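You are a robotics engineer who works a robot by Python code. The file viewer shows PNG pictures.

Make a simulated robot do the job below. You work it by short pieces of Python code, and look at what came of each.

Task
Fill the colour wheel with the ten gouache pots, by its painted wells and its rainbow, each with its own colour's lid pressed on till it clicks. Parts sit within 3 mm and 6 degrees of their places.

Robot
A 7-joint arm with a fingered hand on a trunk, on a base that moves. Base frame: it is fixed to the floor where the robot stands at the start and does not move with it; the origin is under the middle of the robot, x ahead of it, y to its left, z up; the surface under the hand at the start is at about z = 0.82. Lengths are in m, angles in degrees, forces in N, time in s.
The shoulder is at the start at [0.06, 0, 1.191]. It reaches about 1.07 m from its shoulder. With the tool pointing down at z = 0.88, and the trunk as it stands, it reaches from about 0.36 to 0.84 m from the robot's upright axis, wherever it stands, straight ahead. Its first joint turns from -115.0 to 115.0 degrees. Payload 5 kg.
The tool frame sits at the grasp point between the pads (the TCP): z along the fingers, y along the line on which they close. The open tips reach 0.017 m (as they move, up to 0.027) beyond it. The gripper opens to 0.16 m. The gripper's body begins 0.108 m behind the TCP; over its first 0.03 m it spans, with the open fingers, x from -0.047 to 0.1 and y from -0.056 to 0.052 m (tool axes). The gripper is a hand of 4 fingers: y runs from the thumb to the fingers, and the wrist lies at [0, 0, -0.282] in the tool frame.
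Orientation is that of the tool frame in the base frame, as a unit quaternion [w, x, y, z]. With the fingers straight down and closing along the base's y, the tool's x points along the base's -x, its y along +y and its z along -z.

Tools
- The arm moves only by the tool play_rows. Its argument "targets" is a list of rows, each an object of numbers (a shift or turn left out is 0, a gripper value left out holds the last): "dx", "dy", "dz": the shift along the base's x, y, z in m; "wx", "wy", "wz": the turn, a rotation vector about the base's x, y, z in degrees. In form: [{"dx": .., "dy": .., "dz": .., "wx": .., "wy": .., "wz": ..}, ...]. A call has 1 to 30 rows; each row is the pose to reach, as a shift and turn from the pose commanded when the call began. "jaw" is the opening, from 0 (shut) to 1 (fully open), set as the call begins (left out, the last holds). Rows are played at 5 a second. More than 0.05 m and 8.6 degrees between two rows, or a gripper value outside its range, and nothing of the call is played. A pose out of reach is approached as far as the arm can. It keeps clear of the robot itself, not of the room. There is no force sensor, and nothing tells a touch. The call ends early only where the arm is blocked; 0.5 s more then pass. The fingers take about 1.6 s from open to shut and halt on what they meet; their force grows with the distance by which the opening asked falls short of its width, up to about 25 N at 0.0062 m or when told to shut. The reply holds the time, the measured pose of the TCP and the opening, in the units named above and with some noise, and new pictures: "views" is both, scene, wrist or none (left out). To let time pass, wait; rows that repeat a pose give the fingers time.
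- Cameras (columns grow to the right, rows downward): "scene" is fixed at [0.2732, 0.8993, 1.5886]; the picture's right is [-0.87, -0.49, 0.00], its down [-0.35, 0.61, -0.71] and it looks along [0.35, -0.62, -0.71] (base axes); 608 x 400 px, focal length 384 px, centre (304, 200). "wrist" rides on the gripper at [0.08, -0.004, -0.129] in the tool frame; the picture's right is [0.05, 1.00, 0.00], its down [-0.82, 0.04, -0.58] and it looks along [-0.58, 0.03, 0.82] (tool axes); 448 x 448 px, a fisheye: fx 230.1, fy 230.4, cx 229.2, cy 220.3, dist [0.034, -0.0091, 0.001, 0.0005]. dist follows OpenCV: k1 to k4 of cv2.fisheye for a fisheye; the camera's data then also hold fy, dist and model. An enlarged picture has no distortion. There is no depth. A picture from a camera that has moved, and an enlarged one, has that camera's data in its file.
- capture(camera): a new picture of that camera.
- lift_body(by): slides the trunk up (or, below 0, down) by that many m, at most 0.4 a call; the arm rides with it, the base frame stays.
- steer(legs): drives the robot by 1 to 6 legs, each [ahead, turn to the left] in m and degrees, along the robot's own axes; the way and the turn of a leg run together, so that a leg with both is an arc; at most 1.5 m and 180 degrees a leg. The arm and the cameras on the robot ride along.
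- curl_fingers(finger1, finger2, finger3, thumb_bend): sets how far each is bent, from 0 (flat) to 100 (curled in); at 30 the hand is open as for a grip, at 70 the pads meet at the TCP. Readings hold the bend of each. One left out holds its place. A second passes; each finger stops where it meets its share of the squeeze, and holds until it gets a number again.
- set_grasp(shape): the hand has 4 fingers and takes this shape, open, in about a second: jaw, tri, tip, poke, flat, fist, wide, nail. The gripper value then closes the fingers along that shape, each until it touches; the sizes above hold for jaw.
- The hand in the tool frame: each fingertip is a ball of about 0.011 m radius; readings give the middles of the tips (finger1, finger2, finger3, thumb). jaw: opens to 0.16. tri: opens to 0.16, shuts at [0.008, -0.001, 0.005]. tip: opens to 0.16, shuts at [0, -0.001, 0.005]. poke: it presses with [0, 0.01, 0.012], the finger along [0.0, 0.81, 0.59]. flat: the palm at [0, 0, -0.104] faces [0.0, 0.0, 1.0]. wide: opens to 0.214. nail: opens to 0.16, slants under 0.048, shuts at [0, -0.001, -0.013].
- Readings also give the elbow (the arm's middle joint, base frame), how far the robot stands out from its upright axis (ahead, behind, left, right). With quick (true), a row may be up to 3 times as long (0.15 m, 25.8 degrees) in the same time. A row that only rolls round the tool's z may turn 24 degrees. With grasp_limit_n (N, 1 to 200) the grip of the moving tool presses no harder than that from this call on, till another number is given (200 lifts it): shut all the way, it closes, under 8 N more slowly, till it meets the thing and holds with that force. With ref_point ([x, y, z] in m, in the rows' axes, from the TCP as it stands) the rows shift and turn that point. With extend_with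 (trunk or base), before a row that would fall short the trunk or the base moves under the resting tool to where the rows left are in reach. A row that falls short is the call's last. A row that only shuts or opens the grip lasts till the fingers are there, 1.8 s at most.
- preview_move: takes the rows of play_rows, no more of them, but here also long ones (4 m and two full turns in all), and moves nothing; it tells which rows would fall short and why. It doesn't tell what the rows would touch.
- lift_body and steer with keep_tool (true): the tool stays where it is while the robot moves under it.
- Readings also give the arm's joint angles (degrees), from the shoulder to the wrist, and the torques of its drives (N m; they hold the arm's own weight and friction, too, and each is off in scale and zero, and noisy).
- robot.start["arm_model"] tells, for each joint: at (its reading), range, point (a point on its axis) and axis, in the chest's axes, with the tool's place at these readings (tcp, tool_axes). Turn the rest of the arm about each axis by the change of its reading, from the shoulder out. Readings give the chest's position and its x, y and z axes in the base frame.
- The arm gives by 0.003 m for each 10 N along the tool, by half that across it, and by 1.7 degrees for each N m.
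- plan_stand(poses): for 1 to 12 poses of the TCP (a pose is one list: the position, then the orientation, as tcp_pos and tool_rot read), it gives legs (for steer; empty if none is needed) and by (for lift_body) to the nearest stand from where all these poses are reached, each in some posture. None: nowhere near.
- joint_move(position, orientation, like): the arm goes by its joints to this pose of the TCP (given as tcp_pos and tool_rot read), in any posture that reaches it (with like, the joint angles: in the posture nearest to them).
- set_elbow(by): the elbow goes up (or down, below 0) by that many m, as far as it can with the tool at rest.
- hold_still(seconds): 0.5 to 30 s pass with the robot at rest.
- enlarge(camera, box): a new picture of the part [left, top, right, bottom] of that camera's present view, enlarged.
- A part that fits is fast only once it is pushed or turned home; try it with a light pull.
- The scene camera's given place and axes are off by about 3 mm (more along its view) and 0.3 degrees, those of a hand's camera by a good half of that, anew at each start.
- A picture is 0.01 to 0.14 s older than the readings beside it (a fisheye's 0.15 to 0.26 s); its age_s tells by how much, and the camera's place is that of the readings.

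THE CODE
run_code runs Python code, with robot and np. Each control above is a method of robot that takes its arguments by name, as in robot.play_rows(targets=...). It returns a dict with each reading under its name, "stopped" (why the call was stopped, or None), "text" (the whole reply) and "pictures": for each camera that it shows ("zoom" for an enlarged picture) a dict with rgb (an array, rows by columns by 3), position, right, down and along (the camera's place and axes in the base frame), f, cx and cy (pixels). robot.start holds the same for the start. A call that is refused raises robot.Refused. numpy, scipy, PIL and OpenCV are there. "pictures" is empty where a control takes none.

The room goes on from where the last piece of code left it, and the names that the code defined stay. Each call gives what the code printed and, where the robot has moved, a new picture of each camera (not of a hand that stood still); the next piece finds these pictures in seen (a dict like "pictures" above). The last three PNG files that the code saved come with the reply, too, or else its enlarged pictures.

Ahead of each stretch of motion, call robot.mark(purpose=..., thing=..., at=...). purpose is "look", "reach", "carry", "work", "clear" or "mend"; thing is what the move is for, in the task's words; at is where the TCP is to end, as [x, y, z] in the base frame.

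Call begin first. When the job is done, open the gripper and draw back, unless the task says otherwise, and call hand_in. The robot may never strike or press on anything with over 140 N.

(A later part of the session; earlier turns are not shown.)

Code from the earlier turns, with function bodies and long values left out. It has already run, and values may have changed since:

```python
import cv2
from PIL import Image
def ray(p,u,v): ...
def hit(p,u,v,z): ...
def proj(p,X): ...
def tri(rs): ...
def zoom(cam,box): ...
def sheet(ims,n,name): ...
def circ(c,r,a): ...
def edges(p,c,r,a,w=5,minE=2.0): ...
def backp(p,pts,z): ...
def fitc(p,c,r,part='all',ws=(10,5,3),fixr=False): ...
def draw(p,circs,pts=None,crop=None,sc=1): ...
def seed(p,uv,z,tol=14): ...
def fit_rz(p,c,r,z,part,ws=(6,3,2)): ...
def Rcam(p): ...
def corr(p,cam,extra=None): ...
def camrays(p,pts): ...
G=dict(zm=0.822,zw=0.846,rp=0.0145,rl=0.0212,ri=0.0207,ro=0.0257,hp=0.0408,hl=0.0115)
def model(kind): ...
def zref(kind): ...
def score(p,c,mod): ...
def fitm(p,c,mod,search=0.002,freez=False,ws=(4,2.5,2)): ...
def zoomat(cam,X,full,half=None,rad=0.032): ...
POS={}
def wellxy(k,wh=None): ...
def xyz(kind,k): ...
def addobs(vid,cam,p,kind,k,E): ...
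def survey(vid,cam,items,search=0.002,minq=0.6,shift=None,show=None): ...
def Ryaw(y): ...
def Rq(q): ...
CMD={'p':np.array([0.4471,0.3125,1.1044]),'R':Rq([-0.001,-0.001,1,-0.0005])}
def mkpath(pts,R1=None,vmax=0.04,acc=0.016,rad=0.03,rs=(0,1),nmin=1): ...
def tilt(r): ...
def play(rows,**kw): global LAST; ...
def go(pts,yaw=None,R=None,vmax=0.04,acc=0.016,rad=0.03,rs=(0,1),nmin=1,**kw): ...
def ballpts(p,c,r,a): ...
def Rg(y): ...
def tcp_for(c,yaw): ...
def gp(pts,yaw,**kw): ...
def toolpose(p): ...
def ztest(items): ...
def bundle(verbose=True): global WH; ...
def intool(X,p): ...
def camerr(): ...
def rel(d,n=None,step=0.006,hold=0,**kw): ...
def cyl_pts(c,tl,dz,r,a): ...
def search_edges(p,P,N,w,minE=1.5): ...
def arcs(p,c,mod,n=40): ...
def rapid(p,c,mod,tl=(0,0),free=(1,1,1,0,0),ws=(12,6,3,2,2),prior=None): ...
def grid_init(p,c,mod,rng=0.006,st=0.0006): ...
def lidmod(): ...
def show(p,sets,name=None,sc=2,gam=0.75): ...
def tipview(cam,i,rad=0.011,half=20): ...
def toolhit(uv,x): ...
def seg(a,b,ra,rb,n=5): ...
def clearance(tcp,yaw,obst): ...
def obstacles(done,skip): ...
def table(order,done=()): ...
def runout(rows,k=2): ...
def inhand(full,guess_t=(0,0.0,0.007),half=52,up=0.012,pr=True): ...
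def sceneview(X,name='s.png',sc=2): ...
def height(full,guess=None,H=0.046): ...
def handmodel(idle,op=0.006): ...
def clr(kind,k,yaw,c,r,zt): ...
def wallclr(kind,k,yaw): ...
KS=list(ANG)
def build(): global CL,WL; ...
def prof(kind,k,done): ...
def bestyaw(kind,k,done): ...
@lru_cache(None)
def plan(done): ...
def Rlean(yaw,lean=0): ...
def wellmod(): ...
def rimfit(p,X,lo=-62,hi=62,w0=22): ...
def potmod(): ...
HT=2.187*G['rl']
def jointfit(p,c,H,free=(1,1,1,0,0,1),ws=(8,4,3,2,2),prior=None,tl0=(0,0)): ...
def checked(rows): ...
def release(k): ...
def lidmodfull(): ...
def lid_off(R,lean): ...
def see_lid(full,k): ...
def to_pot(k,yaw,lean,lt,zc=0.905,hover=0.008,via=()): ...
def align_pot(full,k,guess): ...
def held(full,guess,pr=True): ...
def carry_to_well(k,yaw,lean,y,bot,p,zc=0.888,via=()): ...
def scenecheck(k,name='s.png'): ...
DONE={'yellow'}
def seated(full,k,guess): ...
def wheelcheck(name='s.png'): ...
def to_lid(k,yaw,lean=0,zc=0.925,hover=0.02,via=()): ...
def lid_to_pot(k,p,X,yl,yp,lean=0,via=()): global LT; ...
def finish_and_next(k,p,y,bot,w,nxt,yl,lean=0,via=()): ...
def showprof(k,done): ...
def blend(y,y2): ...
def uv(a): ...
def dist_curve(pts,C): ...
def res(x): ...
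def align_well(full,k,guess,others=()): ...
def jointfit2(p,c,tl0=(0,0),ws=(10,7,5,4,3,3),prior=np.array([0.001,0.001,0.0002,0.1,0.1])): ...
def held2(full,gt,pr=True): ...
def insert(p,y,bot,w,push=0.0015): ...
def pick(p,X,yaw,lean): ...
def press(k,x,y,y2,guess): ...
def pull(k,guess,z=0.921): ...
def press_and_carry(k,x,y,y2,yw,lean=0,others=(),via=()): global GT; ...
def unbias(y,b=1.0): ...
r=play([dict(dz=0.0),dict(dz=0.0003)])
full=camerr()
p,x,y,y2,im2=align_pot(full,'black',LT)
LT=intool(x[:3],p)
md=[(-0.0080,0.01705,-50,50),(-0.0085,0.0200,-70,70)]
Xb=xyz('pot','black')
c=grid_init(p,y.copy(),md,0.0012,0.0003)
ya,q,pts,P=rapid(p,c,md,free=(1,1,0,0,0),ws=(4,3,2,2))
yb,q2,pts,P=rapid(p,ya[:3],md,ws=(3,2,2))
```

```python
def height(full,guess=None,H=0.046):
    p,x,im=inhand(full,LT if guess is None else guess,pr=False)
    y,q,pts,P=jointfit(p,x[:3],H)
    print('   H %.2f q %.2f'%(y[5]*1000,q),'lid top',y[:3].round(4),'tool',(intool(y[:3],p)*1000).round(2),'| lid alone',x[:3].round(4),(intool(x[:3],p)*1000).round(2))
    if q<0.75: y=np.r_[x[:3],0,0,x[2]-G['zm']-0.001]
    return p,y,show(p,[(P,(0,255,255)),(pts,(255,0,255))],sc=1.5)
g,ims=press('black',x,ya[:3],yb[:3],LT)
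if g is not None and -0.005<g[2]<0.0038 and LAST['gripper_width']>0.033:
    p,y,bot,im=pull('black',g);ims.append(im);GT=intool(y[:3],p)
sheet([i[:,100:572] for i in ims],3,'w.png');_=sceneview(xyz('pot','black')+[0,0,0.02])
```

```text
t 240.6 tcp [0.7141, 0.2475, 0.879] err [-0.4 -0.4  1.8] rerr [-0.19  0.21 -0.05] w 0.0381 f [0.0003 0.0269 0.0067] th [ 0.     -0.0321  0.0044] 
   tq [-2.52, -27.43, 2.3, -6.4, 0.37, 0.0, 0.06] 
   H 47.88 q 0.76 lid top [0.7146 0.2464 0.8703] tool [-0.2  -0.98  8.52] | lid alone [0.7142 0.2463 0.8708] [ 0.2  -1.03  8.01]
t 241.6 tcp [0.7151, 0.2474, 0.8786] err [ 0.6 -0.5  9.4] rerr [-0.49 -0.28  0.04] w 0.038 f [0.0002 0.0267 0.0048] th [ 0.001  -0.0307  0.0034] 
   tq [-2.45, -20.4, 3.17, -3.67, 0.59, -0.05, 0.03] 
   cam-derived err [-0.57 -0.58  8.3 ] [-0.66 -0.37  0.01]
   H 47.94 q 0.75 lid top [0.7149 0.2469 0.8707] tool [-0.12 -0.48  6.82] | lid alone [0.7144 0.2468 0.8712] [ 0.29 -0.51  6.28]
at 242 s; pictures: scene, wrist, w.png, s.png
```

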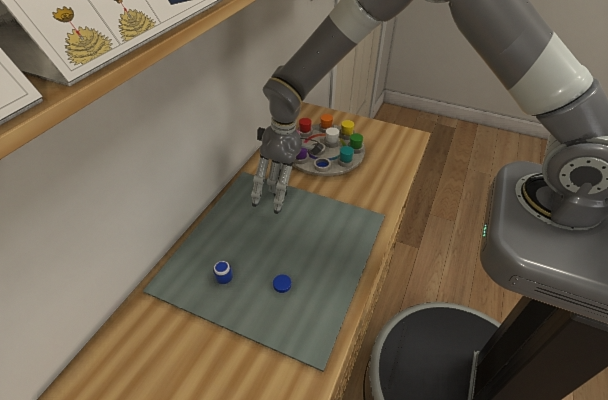

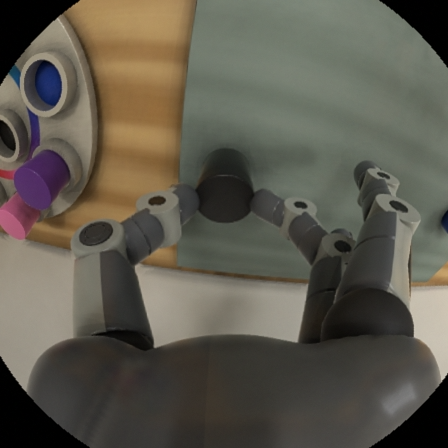

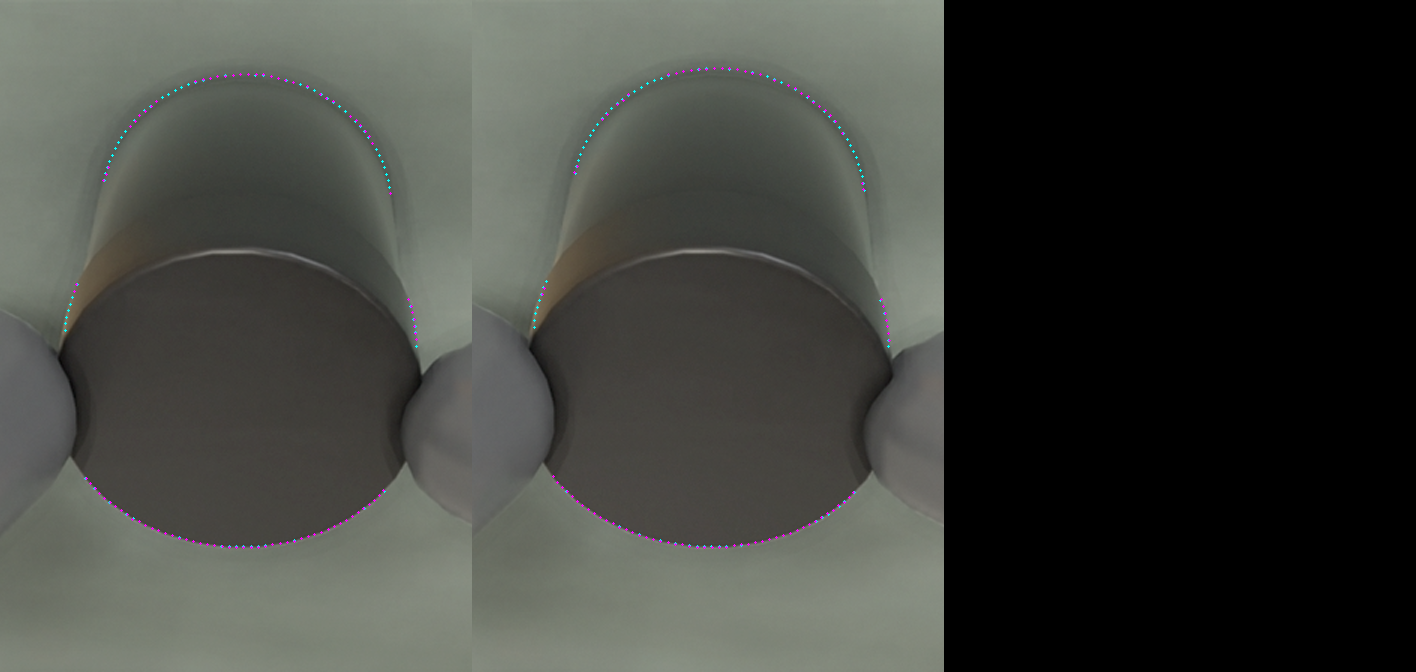

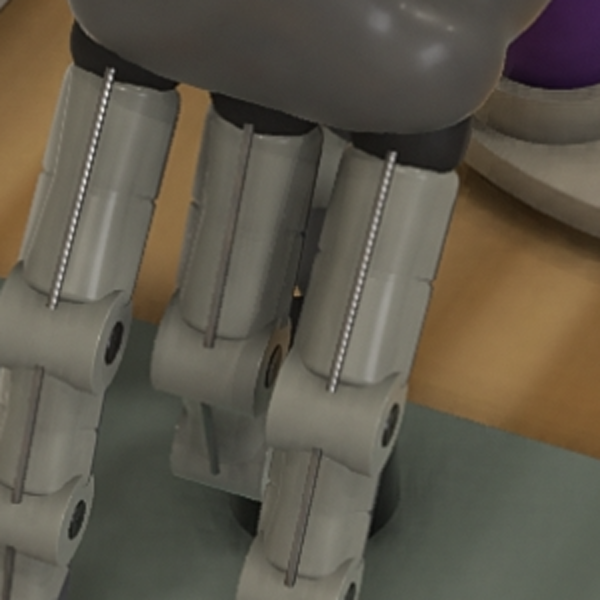

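```python
robot.mark(purpose='reach',thing='black lid, gripped at its middle to carry the pot',at=[*POS['pot','black'].round(3),0.873])
play([dict(dz=0.004),dict(dz=0.007)]);zt=0.8731-CMD['p'][2]
play([dict(dz=0.0),dict(dz=float(zt*0.5)),dict(dz=float(zt))],jaw=0.30)
rel([0,0,0],jaw=0,grasp_limit_n=14);full=camerr();p,h,_,s_=held2(full,np.array([0,0,0.0015]));g=intool(h[:3],p);a=show(p,s_,sc=1.5)
assert -0.005<g[2]<0.0038 and 0.033<LAST['gripper_width']<0.041
p,y,bot,im=pull('black',g);GT=intool(y[:3],p)
sheet([i[:,100:572] for i in (a,im)],2,'w.png');_=sceneview(xyz('pot','black')+[0,0,0.02])
```

```text
t 242.3 tcp [0.714, 0.2475, 0.8813] err [-0.5 -0.4  5.1] rerr [-0.38 -0.26  0.05] w 0.0375 f [0.0002 0.0267 0.0048] th [ 0.001  -0.0307  0.0034] 
   tq [-1.85, -26.36, 3.06, -5.6, 0.44, 0.33, 0.09] 
t 244.0 tcp [0.7142, 0.2486, 0.8744] err [-0.3  0.7  1.3] rerr [-0.18  0.1  -0.05] w 0.0493 f [0.0002 0.0345 0.0056] th [ 0.0007 -0.036   0.0034] 
   tq [-1.29, -31.36, 1.72, -8.04, 0.16, -0.32, 0.04] 
t 245.6 tcp [0.7142, 0.2485, 0.8741] err [-0.3  0.6  1. ] rerr [-0.18  0.1  -0.05] w 0.0376 f [0.0002 0.0266 0.0062] th [ 0.0001 -0.0309  0.004 ] 
   tq [-1.36, -31.19, 2.44, -8.54, 0.2, -0.24, 0.02] 
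   cam-derived err [-1.64  0.93  1.23] [-0.29  0.14  0.04]
   held: top [0.7149 0.2493 0.8728] tool [-1.9   0.09  1.76] tilt [2.2  1.08] bottom [0.714  0.2511 0.8269] q 0.82
t 247.5 tcp [0.7132, 0.2487, 0.9218] err [-1.3  0.8  0.8] rerr [-0.18  0.1  -0.05] w 0.0376 f [0.0002 0.0266 0.0062] th [ 0.0001 -0.0309  0.004 ] 
   tq [-1.01, -30.07, 2.15, -9.31, 0.1, -0.1, 0.0] 
   cam-derived err [-1.45  1.5  -0.15] [-0.34  0.05  0.02]
   held: top [0.7149 0.2499 0.9196] tool [-1.74  0.11  1.43] tilt [1.94 1.1 ] bottom [0.714  0.2514 0.8738] q 0.94
at 248 s; pictures: scene, wrist, w.png, s.png
```

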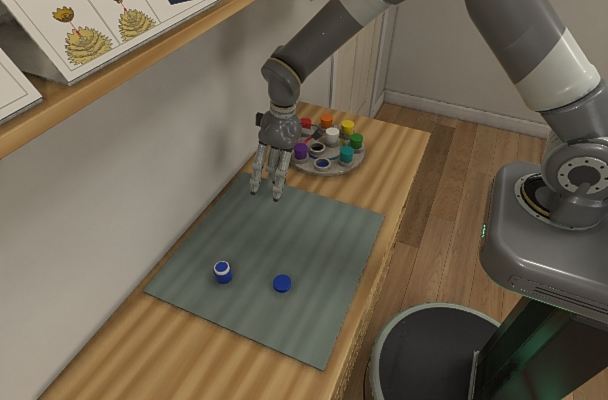

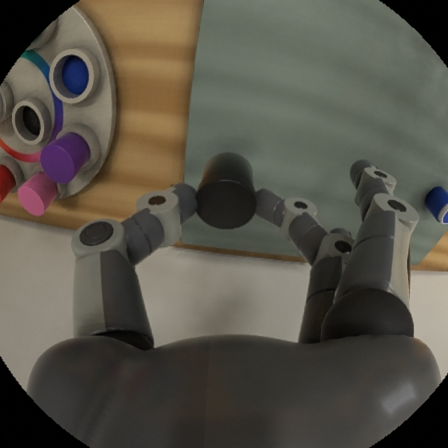

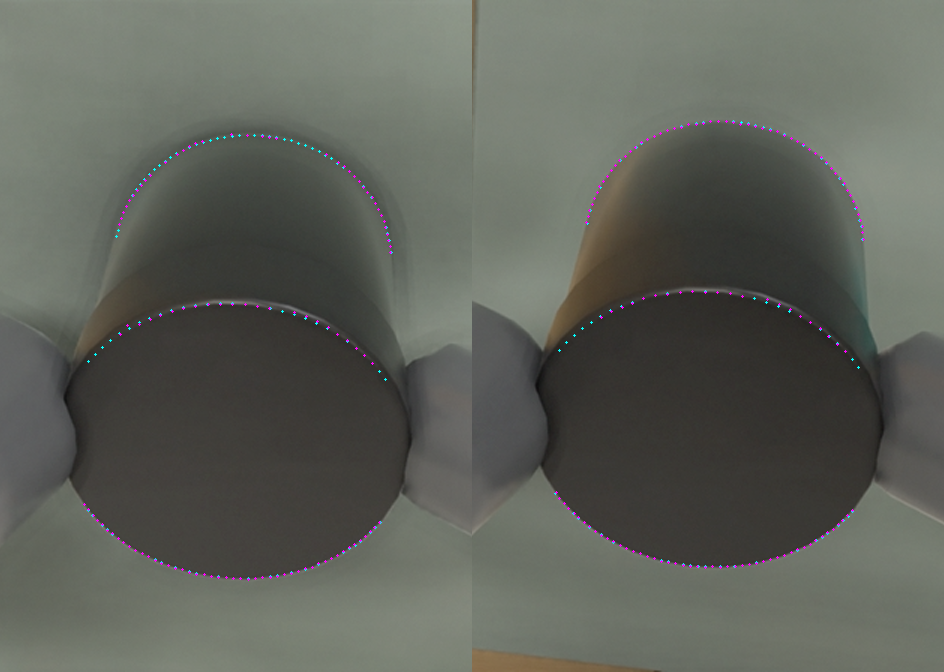

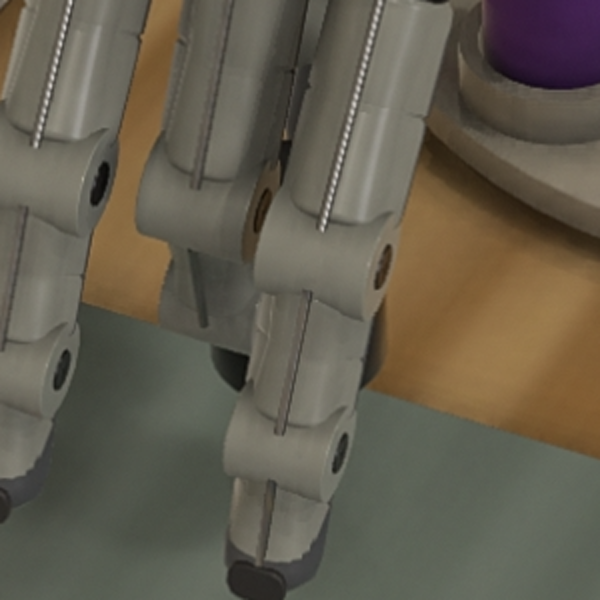

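```python
carry_to_well('black',34,-6,y,bot,p,zc=0.891);full=camerr()
p,y,bot,w,im=align_well(full,'black',GT,('blue',));Image.fromarray(im).save('w.png');_=scenecheck('black')
showprof('blue',DONE|{'black'})
```

```text
t 250.0 tcp [0.7124, 0.0276, 0.8994] err [-0.5  1.1  0.1] rerr [-0.06  0.11 -0.11] w 0.0373 f [0.0002 0.0266 0.0062] th [ 0.0001 -0.0309  0.004 ] 
   tq [-1.51, -33.2, 3.38, -9.13, 0.3, -0.2, 0.03] 
   cam-derived err [-1.77 -0.06 -0.59] [-0.1   0.08 -0.01]
   held: top [0.7117 0.0267 0.8984] tool [-0.62 -0.08  0.43] tilt [2.55 1.19] bottom [0.7108 0.0288 0.8526] q 0.84
      blue vs map [-1.13  0.14  0.  ] q 0.97 free z [-1.16  0.02  0.18] q 0.97
   well [0.7109 0.0288 0.8477] vs map [-1.06  0.08  0.12] q 1.00 well-bottom mm [ 0.11  0.03 -4.88]
lid -35:15 -30:25 -25:35 -20:45 -15:54 -10:62 -5:71 0:78 5:86 10:93 15:99 20:106 25:106 30:102 35:98 40:93 45:89 50:84 55:79 60:74 65:69 70:64 75:59 80:55 85:51 90:48
pot -60:34 -55:36 -50:40 -45:44 -40:49 -35:55 -30:62 -25:70 -20:79 -15:89 -10:99 -5:110 0:121 5:127 10:123 15:118 20:114 25:110 30:107 35:104 40:102 45:100 50:99 55:99 60:99 65:96 70:94 75:92 80:91 85:91 90:91
well -25:5 -20:7 -15:10 -10:13 -5:16 0:19 5:16 10:13 15:11 20:8 25:6 30:5 50:5 55:7 60:9 65:8 70:5
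at 250 s; pictures: scene, wrist, w.png, s.png
```

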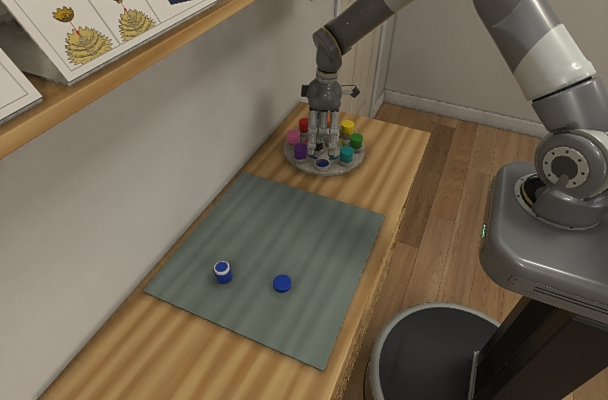

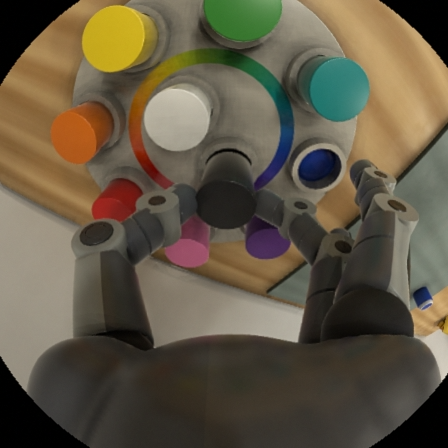

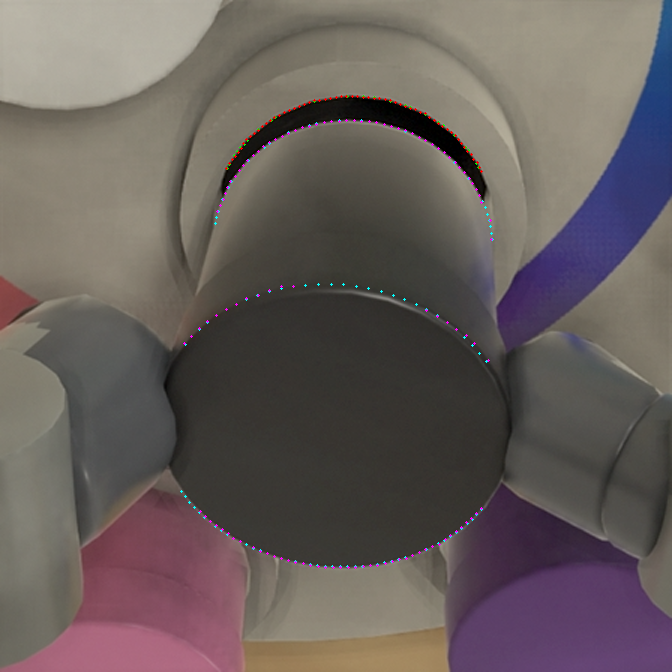

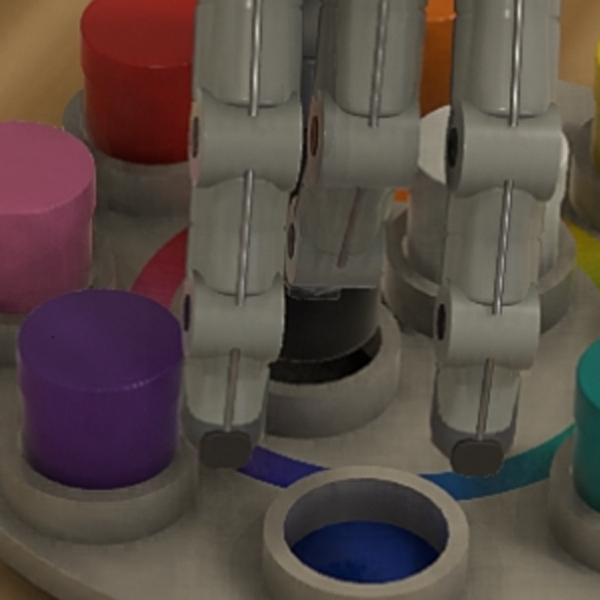

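```python
p,X=finish_and_next('black',p,unbias(y,-0.4),bot,w,'blue',15,0)
```

```text
gap by command 5.9, in the picture 4.9
t 251.7 tcp [0.7112, 0.0286, 0.8801] err [-0.6  0.2  1.1] rerr [-0.   -0.03  0.  ] w 0.0373 f [0.0002 0.0266 0.0062] th [ 0.0001 -0.0309  0.004 ] 
   tq [-0.27, -30.56, 2.89, -7.53, 0.1, -0.1, 0.06] 
   cam-derived err [0.53 0.11 0.16] [-0.04 -0.04  0.06]
   lid top [0.713  0.0291 0.8789] tool [-0.87  0.17  0.39] q 0.8 | free tilt: tool [-0.89  0.19  0.7 ] [ 0.4 -0.8] 0.82
   lid top above rim 31.3 (seated 31.9) xy vs map [1.  0.4]
t 253.2 tcp [0.7107, 0.0285, 0.8789] err [-1.1  0.1 -0.1] rerr [-0.   -0.03  0.  ] w 0.0523 f [0.0004 0.0367 0.0054] th [ 0.0002 -0.0384  0.0044] 
   tq [-1.43, -32.42, 3.16, -8.27, 0.22, -0.15, 0.04] 
t 257.1 tcp [0.5507, 0.5014, 0.8646] err [-1.3 -0.1  1. ] rerr [-0.24  0.08  0.17] w 0.0523 f [0.0004 0.0367 0.0054] th [ 0.0002 -0.0384  0.0044] 
   tq [-0.71, -28.6, 1.85, -6.44, 0.22, -0.19, 0.03] 
   cam-derived err [-1.74 -0.21 -0.43] [-0.2   0.12  0.27]
   lid [0.5505 0.5003 0.8368] vs map [-0.9 -0.4 -0.5] tool [-0.   -0.97 26.39] q 0.90
   scene: red* [ 1.8 -2. ] q0.1 | orange* [0. 0.] q0.0 | yellow* [0.2 0.5] q0.5 | green* [0.3 0.7] q0.9 | teal* [0.1 0.2] q0.9 | blue [-0.  0.] | purple* [0. 0.] q0.0 | pink* [0. 0.] q0.0 | black* [0. 0.] q0.0 | white* [-0.5  0.2] q0.1
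at 257 s; pictures: scene, wrist, w.png, s.png
```

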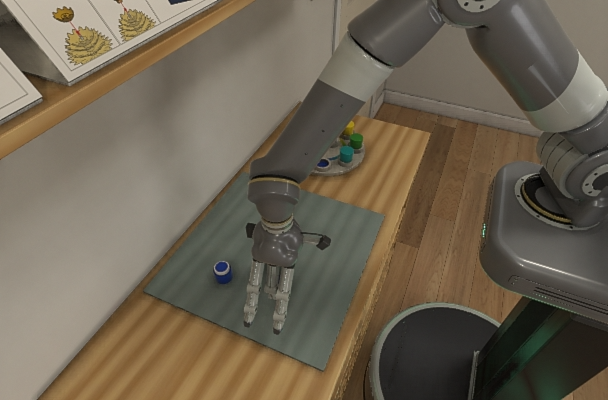

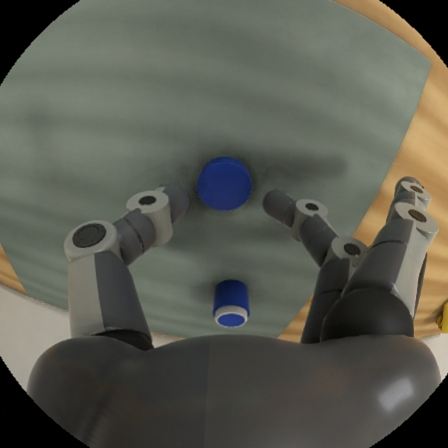

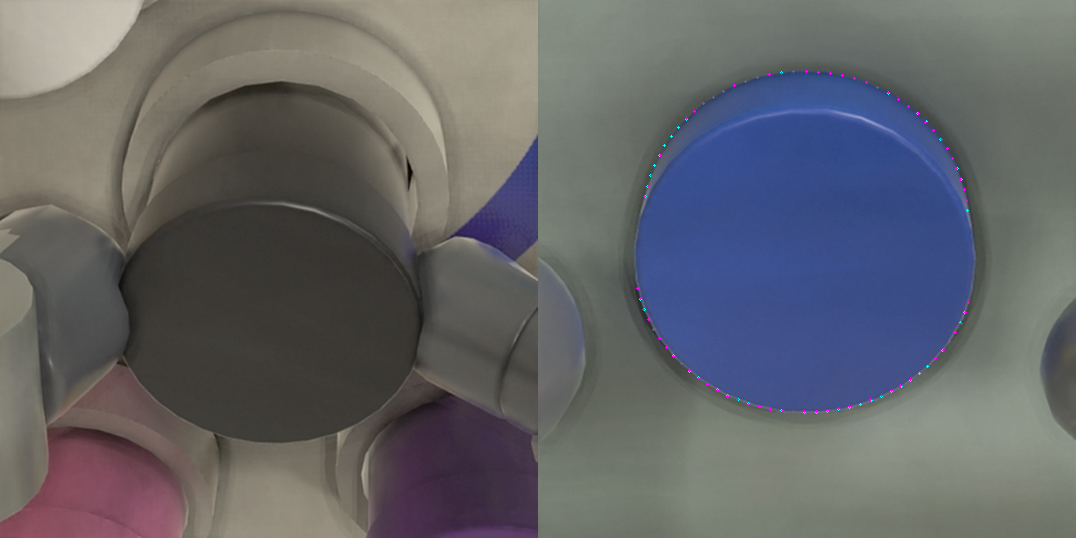

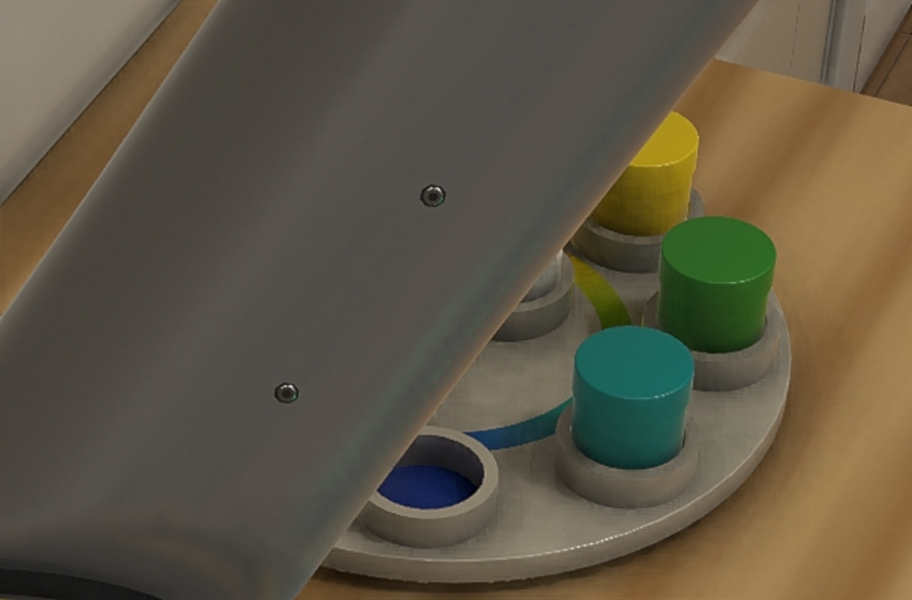

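```python
p,x,y,y2=lid_to_pot('blue',p,X,15,10,0)
```

```text
descend [ -0.1  -0.5 -19.3]
t 258.4 tcp [0.5514, 0.5004, 0.846] err [-0.5 -0.6  1.7] rerr [-0.13  0.1   0.17] w 0.0525 f [0.0004 0.0367 0.0054] th [ 0.0002 -0.0384  0.0044] 
   tq [-1.22, -27.17, 1.69, -5.91, 0.05, -0.21, 0.07] 
t 259.1 tcp [0.5514, 0.5004, 0.8469] err [-0.5 -0.6  2.6] rerr [-0.24  0.08  0.17] w 0.0397 f [-0.0001  0.0308  0.006 ] th [ 0.0002 -0.0336  0.0038] 
   tq [-2.18, -26.27, 2.3, -5.99, 0.31, -0.16, 0.0] 
   cam-derived err [-1.12  0.07  1.5 ] [-0.23 -0.01  0.25]
   lid top [0.551  0.5006 0.8374] tool [-0.15 -0.54  8.45] q 0.88 | free tilt: tool [-0.08 -0.59  8.23] [0.1 0.3] 0.91
t 262.1 tcp [0.6801, 0.5512, 0.8967] err [-0.4  1.   1.1] rerr [-0.12  0.1  -0.02] w 0.0368 f [0.0003 0.0288 0.0058] th [ 0.0003 -0.0307  0.0034] 
   tq [-1.02, -33.54, 2.03, -9.41, 0.19, -0.21, 0.0] 
   cam-derived err [-1.71  0.77  0.2 ] [-0.11  0.17  0.11]
   lid top [0.6789 0.5511 0.887 ] tool [-0.22  0.13  8.79] q 0.94 | free tilt: tool [-0.23  0.15  8.71] [-0.2  0.3] 0.94
   pot [0.6793 0.5504 0.868 ] vs map [-0.4  0.7  0. ] q 1.00 free z [0.6794 0.5504 0.8675] q 1.00 pot-lid mm [  0.36  -0.68 -19.07] [  0.47  -0.67 -19.5 ]
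at 262 s; pictures: scene, wrist, w.png, s.png
```

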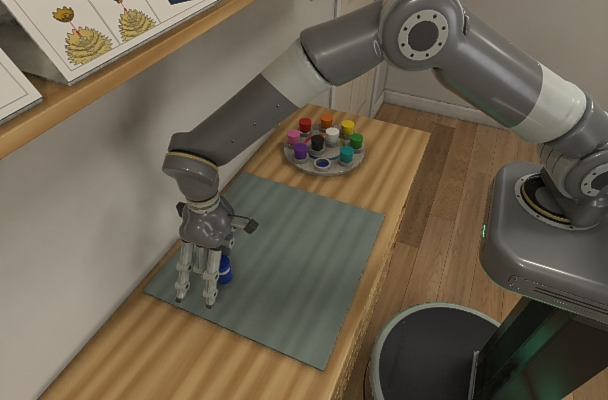

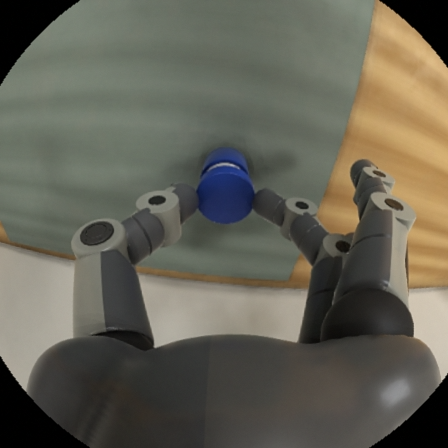

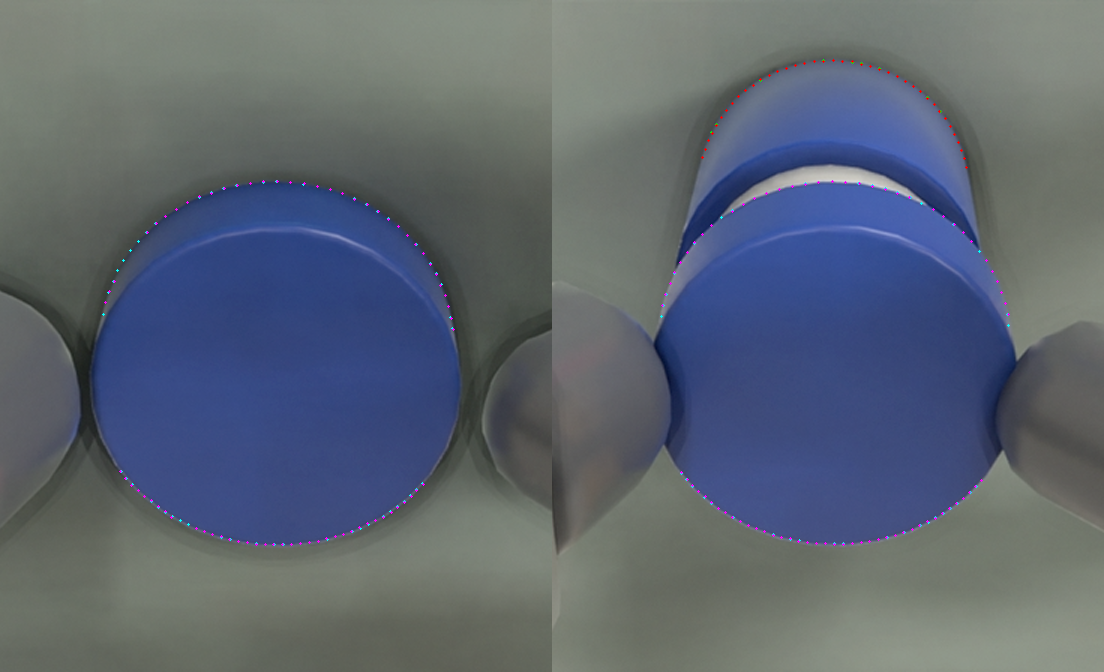

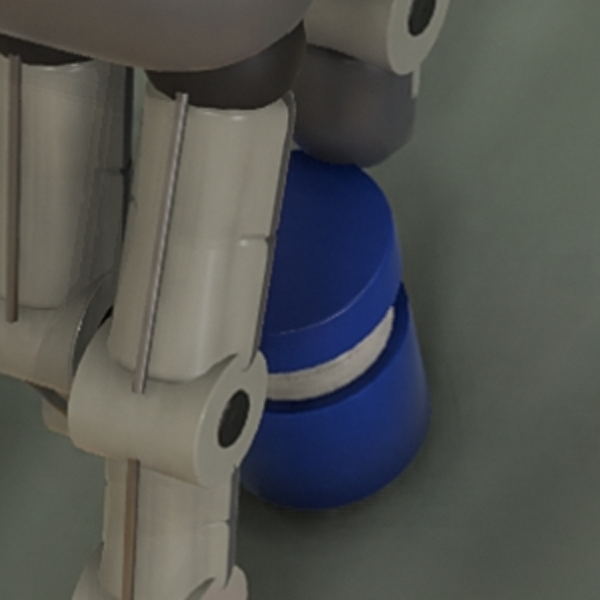

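```python
p,y,bot,w=press_and_carry('blue',x,y,y2,0,0,())
```

```text
t 263.8 tcp [0.6812, 0.5496, 0.8811] err [0.3 0.1 4.2] rerr [-0.12  0.1  -0.02] w 0.0372 f [0.0003 0.0288 0.0058] th [ 0.0003 -0.0307  0.0034] 
   tq [-1.77, -31.25, 2.35, -8.93, 0.27, -0.44, 0.13] 
   H 46.76 q 0.97 lid top [0.6801 0.5504 0.8704] tool [0.13 0.1  7.66] | lid alone [0.6803 0.5505 0.8701] [-0.12  0.17  7.96]
t 264.9 tcp [0.6788, 0.55, 0.8775] err [-2.1  0.5  8.6] rerr [-0.21 -0.25  0.21] w 0.0371 f [0.0002 0.027  0.0051] th [-0.0001 -0.0305  0.0041] 
   tq [-0.79, -23.77, 2.38, -4.13, 0.39, -0.43, 0.03] 
   cam-derived err [-0.38 -0.77  7.96] [-0.17 -0.12  0.12]
   H 45.65 q 0.97 lid top [0.6803 0.5487 0.8711] tool [0.24 0.03 5.74] | lid alone [0.6804 0.5487 0.8709] [0.1  0.02 5.9 ]
t 265.6 tcp [0.6801, 0.5501, 0.8791] err [-0.8  0.6  3.2] rerr [-0.23 -0.02  0.21] w 0.0372 f [0.0002 0.027  0.0051] th [-0.0001 -0.0305  0.0041] 
   tq [-1.54, -30.36, 2.07, -7.04, 0.25, -0.07, 0.1] 
t 267.3 tcp [0.6797, 0.5512, 0.8725] err [-1.2  1.7 -0.6] rerr [-0.12  0.1   0.1 ] w 0.048 f [0.0003 0.0344 0.0058] th [-0.0002 -0.0365  0.0035] 
   tq [-1.22, -34.59, 2.26, -9.06, 0.21, -0.11, 0.1] 
t 269.3 tcp [0.6814, 0.5492, 0.8749] err [ 0.5 -0.3  1.8] rerr [-0.12  0.1   0.1 ] w 0.0365 f [0.0003 0.0278 0.0057] th [ 0.     -0.0302  0.0042] 
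   tq [-1.2, -34.95, 2.13, -9.6, 0.18, -0.1, 0.02] 
   cam-derived err [-0.4  -0.21 -0.26] [-0.16  0.11  0.08]
   held: top [0.6817 0.5508 0.8718] tool [-1.47  1.25  0.96] tilt [-0.09  1.05] bottom [0.6809 0.5507 0.826 ] q 0.94
t 271.3 tcp [0.6794, 0.5488, 0.9226] err [-1.5 -0.7  1.6] rerr [-0.12  0.1   0.1 ] w 0.0365 f [0.0003 0.0278 0.0057] th [ 0.     -0.0302  0.0042] 
   tq [-1.6, -33.85, 1.7, -10.24, 0.12, -0.01, 0.02] 
   cam-derived err [-0.43 -1.7   1.5 ] [-0.24  0.09 -0.  ]
   held: top [0.6815 0.5493 0.922 ] tool [-1.29  1.31  0.5 ] tilt [-0.23  0.97] bottom [0.6808 0.5491 0.8761] q 0.92
t 275.0 tcp [0.661, 0.0903, 0.899] err [-0.6  0.6  0.4] rerr [-0.34 -0.11 -0.11] w 0.0364 f [0.0003 0.0278 0.0057] th [ 0.     -0.0302  0.0042] 
   tq [-1.63, -30.56, 1.5, -7.93, 0.09, -0.07, 0.04] 
   cam-derived err [-2.34 -0.9   0.51] [-0.43 -0.06 -0.22]
   held: top [0.6606 0.0899 0.8993] tool [-1.37  1.09 -0.12] tilt [-0.52  0.99] bottom [0.6598 0.0895 0.8534] q 0.89
   well [0.6601 0.09   0.8476] vs map [-1.13 -0.9   0.  ] q 1.00 well-bottom mm [ 0.23  0.46 -5.83]
at 275 s; pictures: scene, wrist, x.png, w.png, s.png
```

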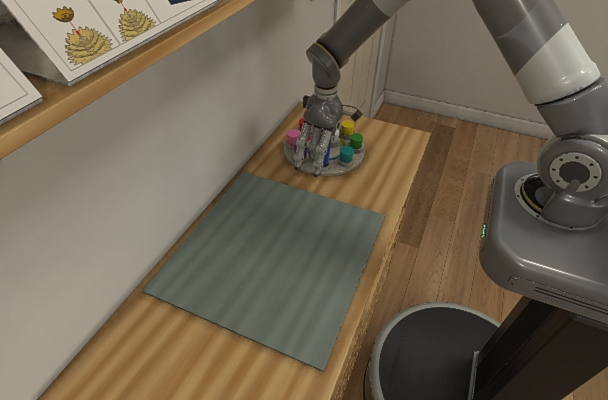

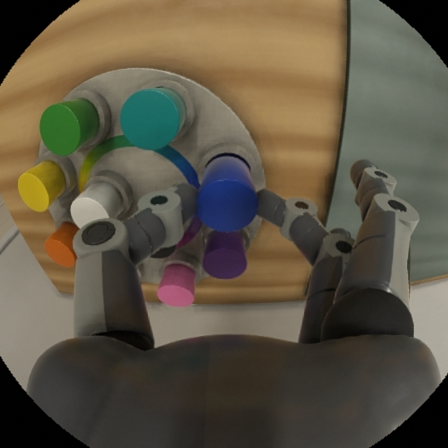

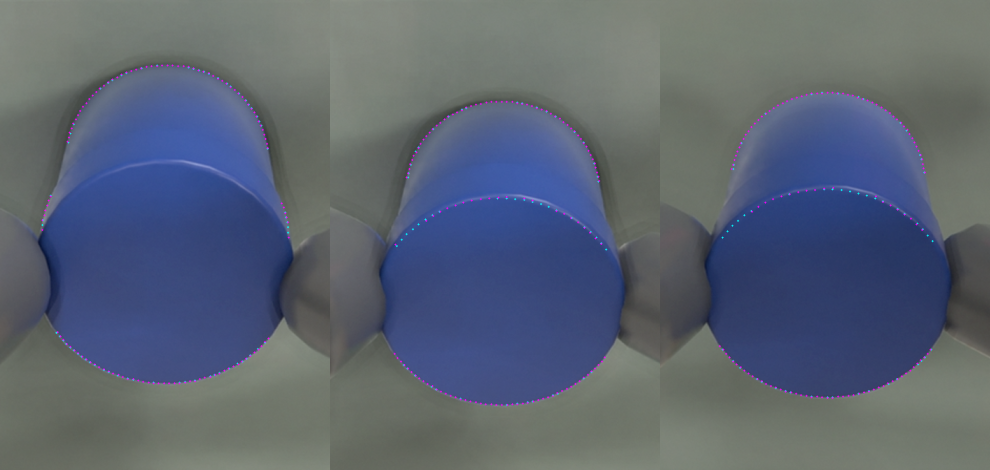

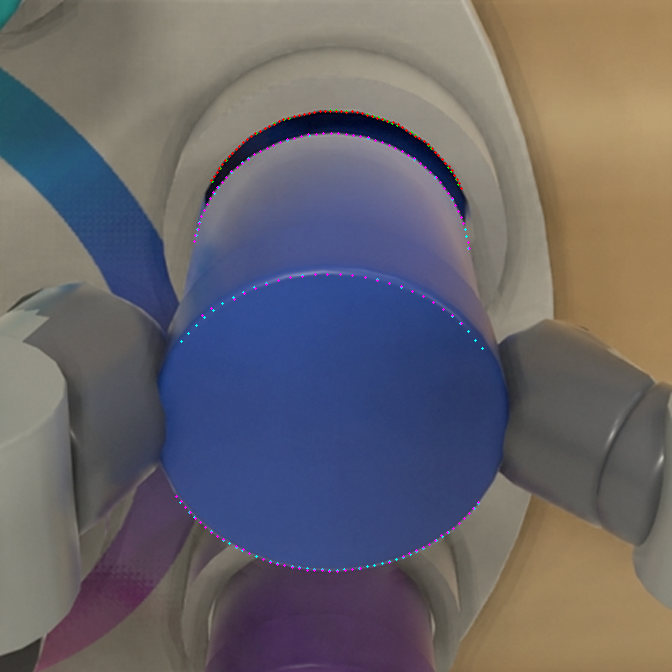

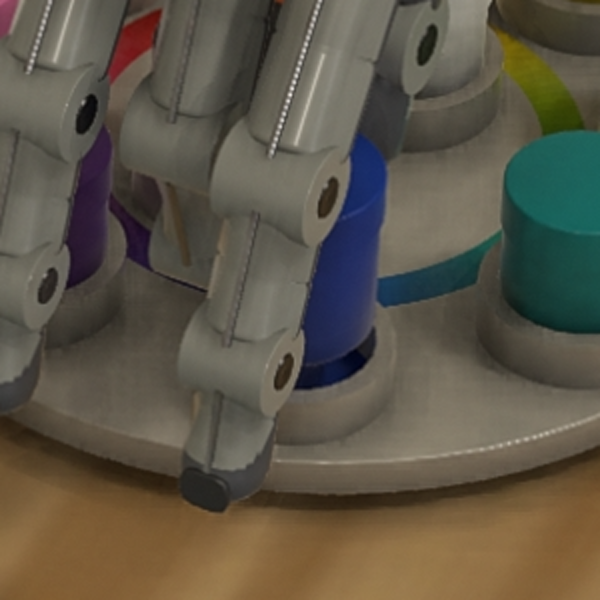

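```python
g=intool(y[:3],p);w=hit(p,*proj(p,w)[0],w[2]-0.0004)
insert(p,unbias(y,1.0),bot,w);full=camerr();ok,im0=seated(full,'blue',g);Image.fromarray(im0).save('w.png')
assert ok
release('blue');DONE.add('blue')
robot.mark(purpose='clear',thing='colour wheel',at=[0.58,-0.02,1.0])
c=CMD['p'].copy();go([[c[0],c[1],0.935]],acc=0.014)
play(checked(runout(mkpath([[0.64,0.06,0.975],[0.58,-0.02,1.0]],Ryaw(0),acc=0.012,rad=0.04),2)),jaw=1.0)
wheelcheck()
```

```text
gap by command 5.6, in the picture 6.2
t 276.7 tcp [0.6598, 0.0895, 0.8798] err [-2.2 -0.3  2.3] rerr [-0.41  0.11 -0.23] w 0.0362 f [0.0003 0.0278 0.0057] th [-0.0003 -0.0296  0.0041] 
   tq [-0.78, -30.32, 1.43, -8.05, 0.23, -0.05, -0.03] 
   cam-derived err [-1.68 -0.1   1.54] [-0.43  0.17 -0.17]
   lid top [0.6607 0.0909 0.88  ] tool [-0.42  1.21 -0.92] q 0.88 | free tilt: tool [-0.46  1.34 -0.89] [-0.7  0.2] 0.92
   lid top above rim 32.4 (seated 31.9) xy vs map [-0.5  0. ]
t 278.2 tcp [0.6613, 0.0902, 0.8785] err [-0.7  0.4  1. ] rerr [-0.41  0.11 -0.23] w 0.0521 f [0.0005 0.0364 0.0057] th [ 0.0007 -0.0381  0.0048] 
   tq [-1.35, -30.39, 1.36, -7.53, 0.12, -0.08, 0.0] 
t 279.5 tcp [0.662, 0.09, 0.9359] err [0.  0.2 0.9] rerr [-0.41 -0.01 -0.23] w 0.0521 f [0.0005 0.0364 0.0057] th [ 0.0007 -0.0381  0.0048] 
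   tq [-1.74, -28.71, 1.1, -8.91, 0.12, 0.02, -0.02] 
t 281.6 tcp [0.5789, -0.0203, 1.0006] err [-1.1 -0.3  0.6] rerr [ 0.11  0.11 -0.11] w 0.1598 f [-0.0011  0.0909  0.0054] th [-0.0003 -0.0931  0.0036] 
   tq [-1.63, -25.42, 0.77, -9.43, 0.09, 0.04, 0.08] 
   scene: red* [-0.6  0.1] q0.9 | orange* [0.6 0.1] q0.9 | yellow* [-0.7  0.2] q0.6 | green* [0.3 0.7] q0.9 | teal* [0.1 0.2] q0.9 | blue* [ 0.4 -0.7] q0.8 | purple* [-1.   0.2] q0.9 | pink* [0.5 0.3] q0.9 | black* [ 0.  -0.4] q0.8 | white* [-0.  -0.8] q0.9
at 282 s; pictures: scene, wrist, w.png, s.png
```

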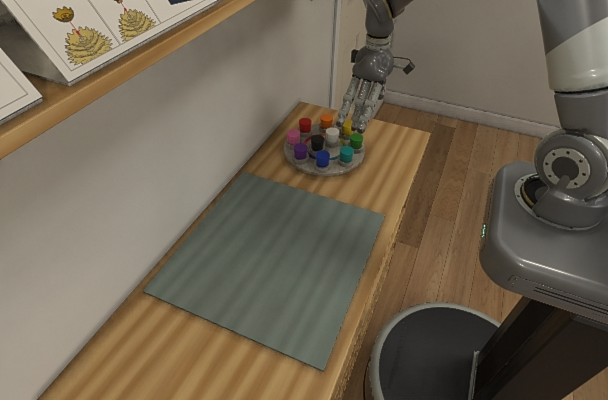

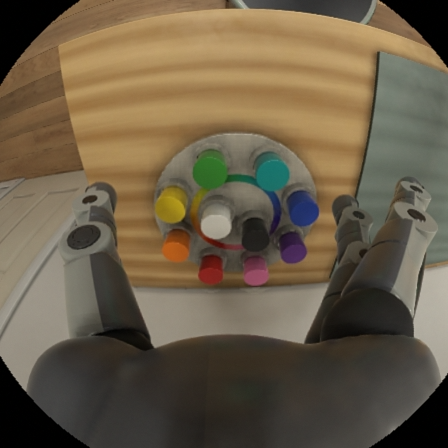

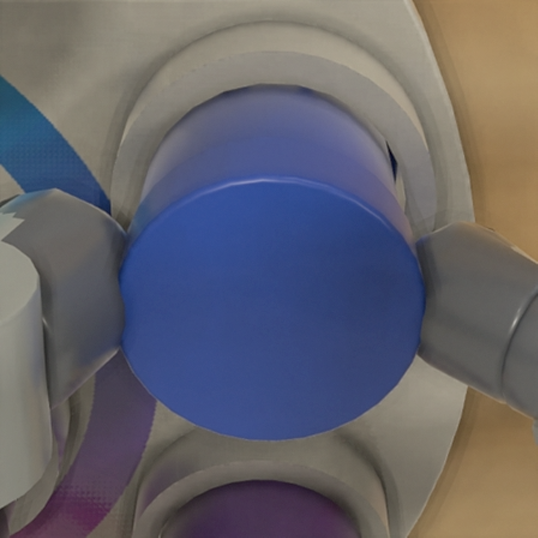

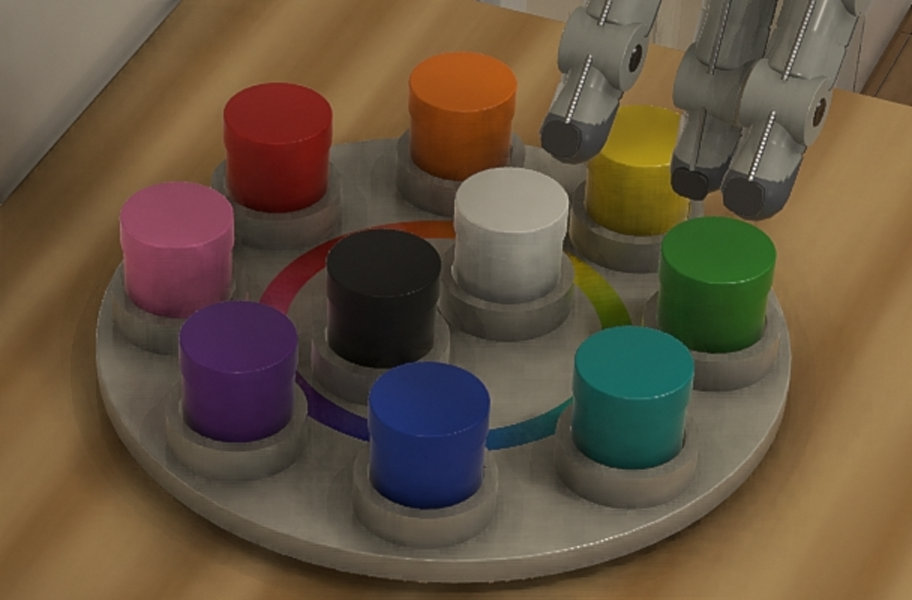

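```python
full=corr(robot.capture(camera='wrist')['pictures']['wrist'],'wrist');psn=corr(zoom('scene',[276,108,376,178]),'scene');ims=[];res_={}
for k in KS:
    X=xyz('well',k)+[0,0,HT-0.014];pw_=zoomat('wrist',X-[0,0,0.01],full,half=37)
    md=[(-0.0003,G['rl'],95,265),(-0.0002,G['rl']-0.0002,-80,80)]
    c=grid_init(pw_,X,md,0.003,0.0004);a,qa,pa,Pa=rapid(pw_,c,md,free=(1,1,0,0,0),ws=(4,3,2))
    b,qb,pb,Pb=rapid(psn,X,md,free=(1,1,0,0,0),ws=(4,3,2))
    T,e=tri([ray(pw_,*proj(pw_,a[:3])[0]),ray(psn,*proj(psn,b[:3])[0])]);res_[k]=T-X
    print('%-7s'%k,((T-X)*1000).round(2),'miss %.2f'%(e[0]*2000),'q %.2f %.2f'%(qa,qb))
    ims.append(show(pw_,[(pa,(255,0,255))],sc=1)[60:390,70:380])
m=np.median(list(res_.values()),axis=0);print('median',(m*1000).round(2));print({k:((v-m)*1000).round(1).tolist() for k,v in res_.items()})
sheet(ims,5,'w.png');z=zoom('wrist',[145,120,325,300]);Image.fromarray(cv2.resize(z['rgb'],None,fx=2,fy=2,interpolation=cv2.INTER_CUBIC)).save('s.png')
```

```text
red     [-0.92  0.43 -0.06] miss 0.61 q 0.81 0.91
orange  [0.16 0.75 0.2 ] miss 0.44 q 0.88 0.94
yellow  [-1.14  1.53  1.09] miss 0.77 q 0.85 0.57
green   [-0.07  1.11  0.21] miss 0.30 q 0.74 0.88
teal    [-0.14  0.52  0.14] miss 0.21 q 0.68 0.90
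blue    [ 0.08 -0.58 -0.08] miss 0.46 q 0.62 0.79
purple  [-1.15  0.27 -0.12] miss 0.44 q 0.78 0.89
pink    [ 0.16  0.67 -0.02] miss 0.64 q 0.88 0.91
black   [-0.28 -0.29 -0.12] miss 0.55 q 0.76 0.85
white   [-0.44 -0.25  0.3 ] miss 0.32 q 0.95 0.93
median [-0.21  0.48  0.06]
{'red': [-0.7, -0.0, -0.1], 'orange': [0.4, 0.3, 0.1], 'yellow': [-0.9, 1.1, 1.0], 'green': [0.1, 0.6, 0.1], 'teal': [0.1, 0.0, 0.1], 'blue': [0.3, -1.1, -0.1], 'purple': [-0.9, -0.2, -0.2], 'pink': [0.4, 0.2, -0.1], 'black': [-0.1, -0.8, -0.2], 'white': [-0.2, -0.7, 0.2]}
at 282 s; pictures: w.png, s.png
```

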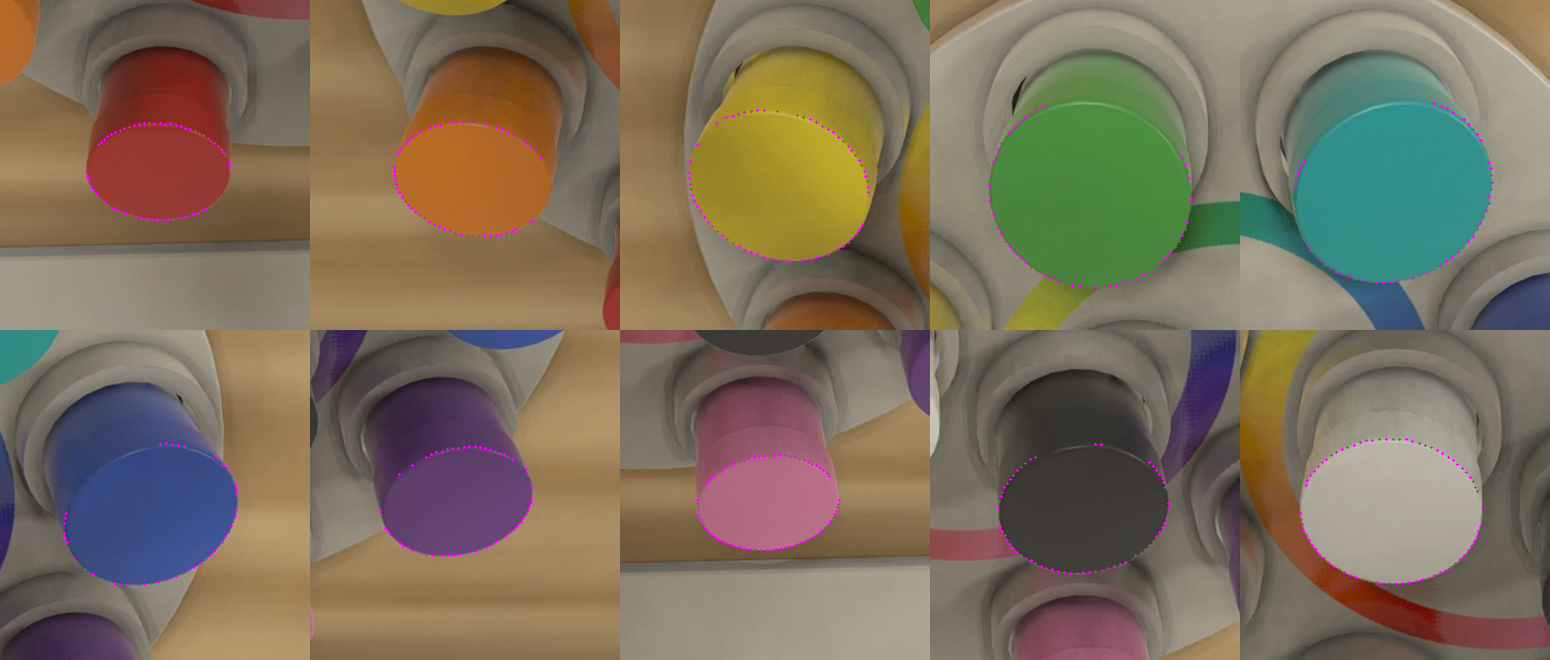

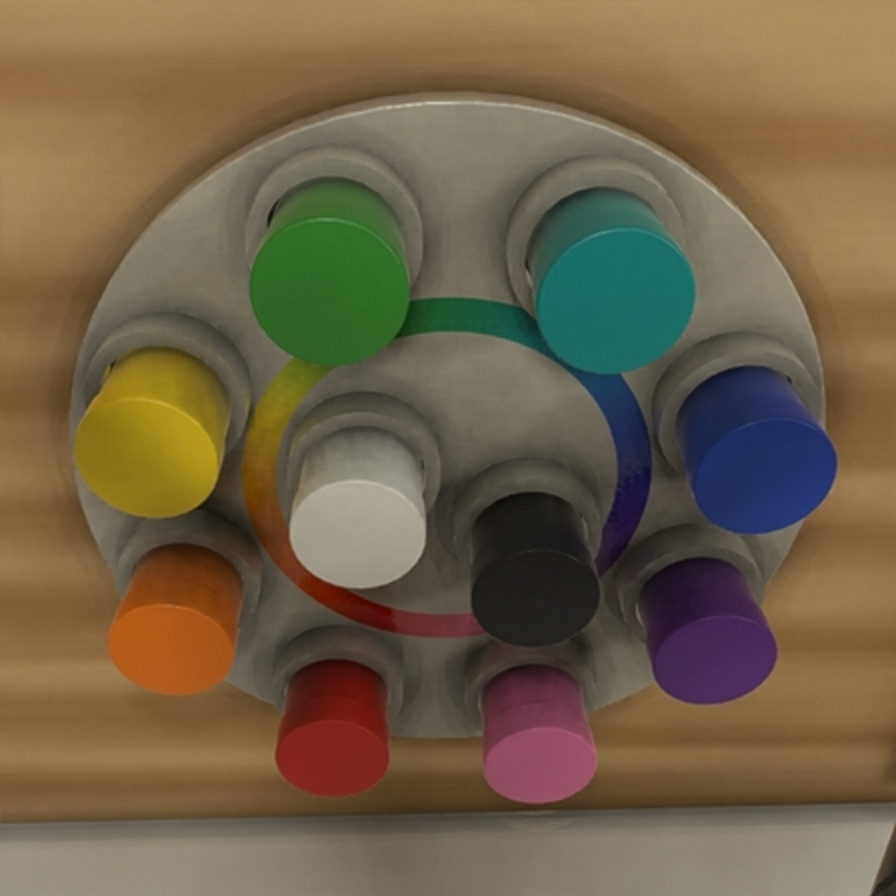

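```python
X=xyz('well','yellow')+[0,0,HT-0.014];pw_=zoomat('wrist',X-[0,0,0.01],full,half=37)
c=grid_init(pw_,X,md,0.003,0.0004);a,qa,pa,Pa=rapid(pw_,c,md,free=(1,1,0,0,0),ws=(4,3,2))
T,e=tri([ray(pw_,*proj(pw_,a[:3])[0]),ray(psn,*proj(psn,X+[0.00015,0.0003,0])[0])]);print(((T-X-m)*1000).round(2),e[0]*2000)
```

```text
[-0.09  0.82  0.6 ] 0.14885702532819767
at 282 s; pictures: 708_zoom.png
```

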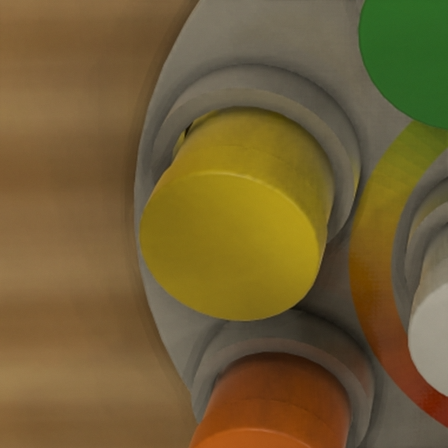

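Request:
hand_in()

```text
Handed in.
```

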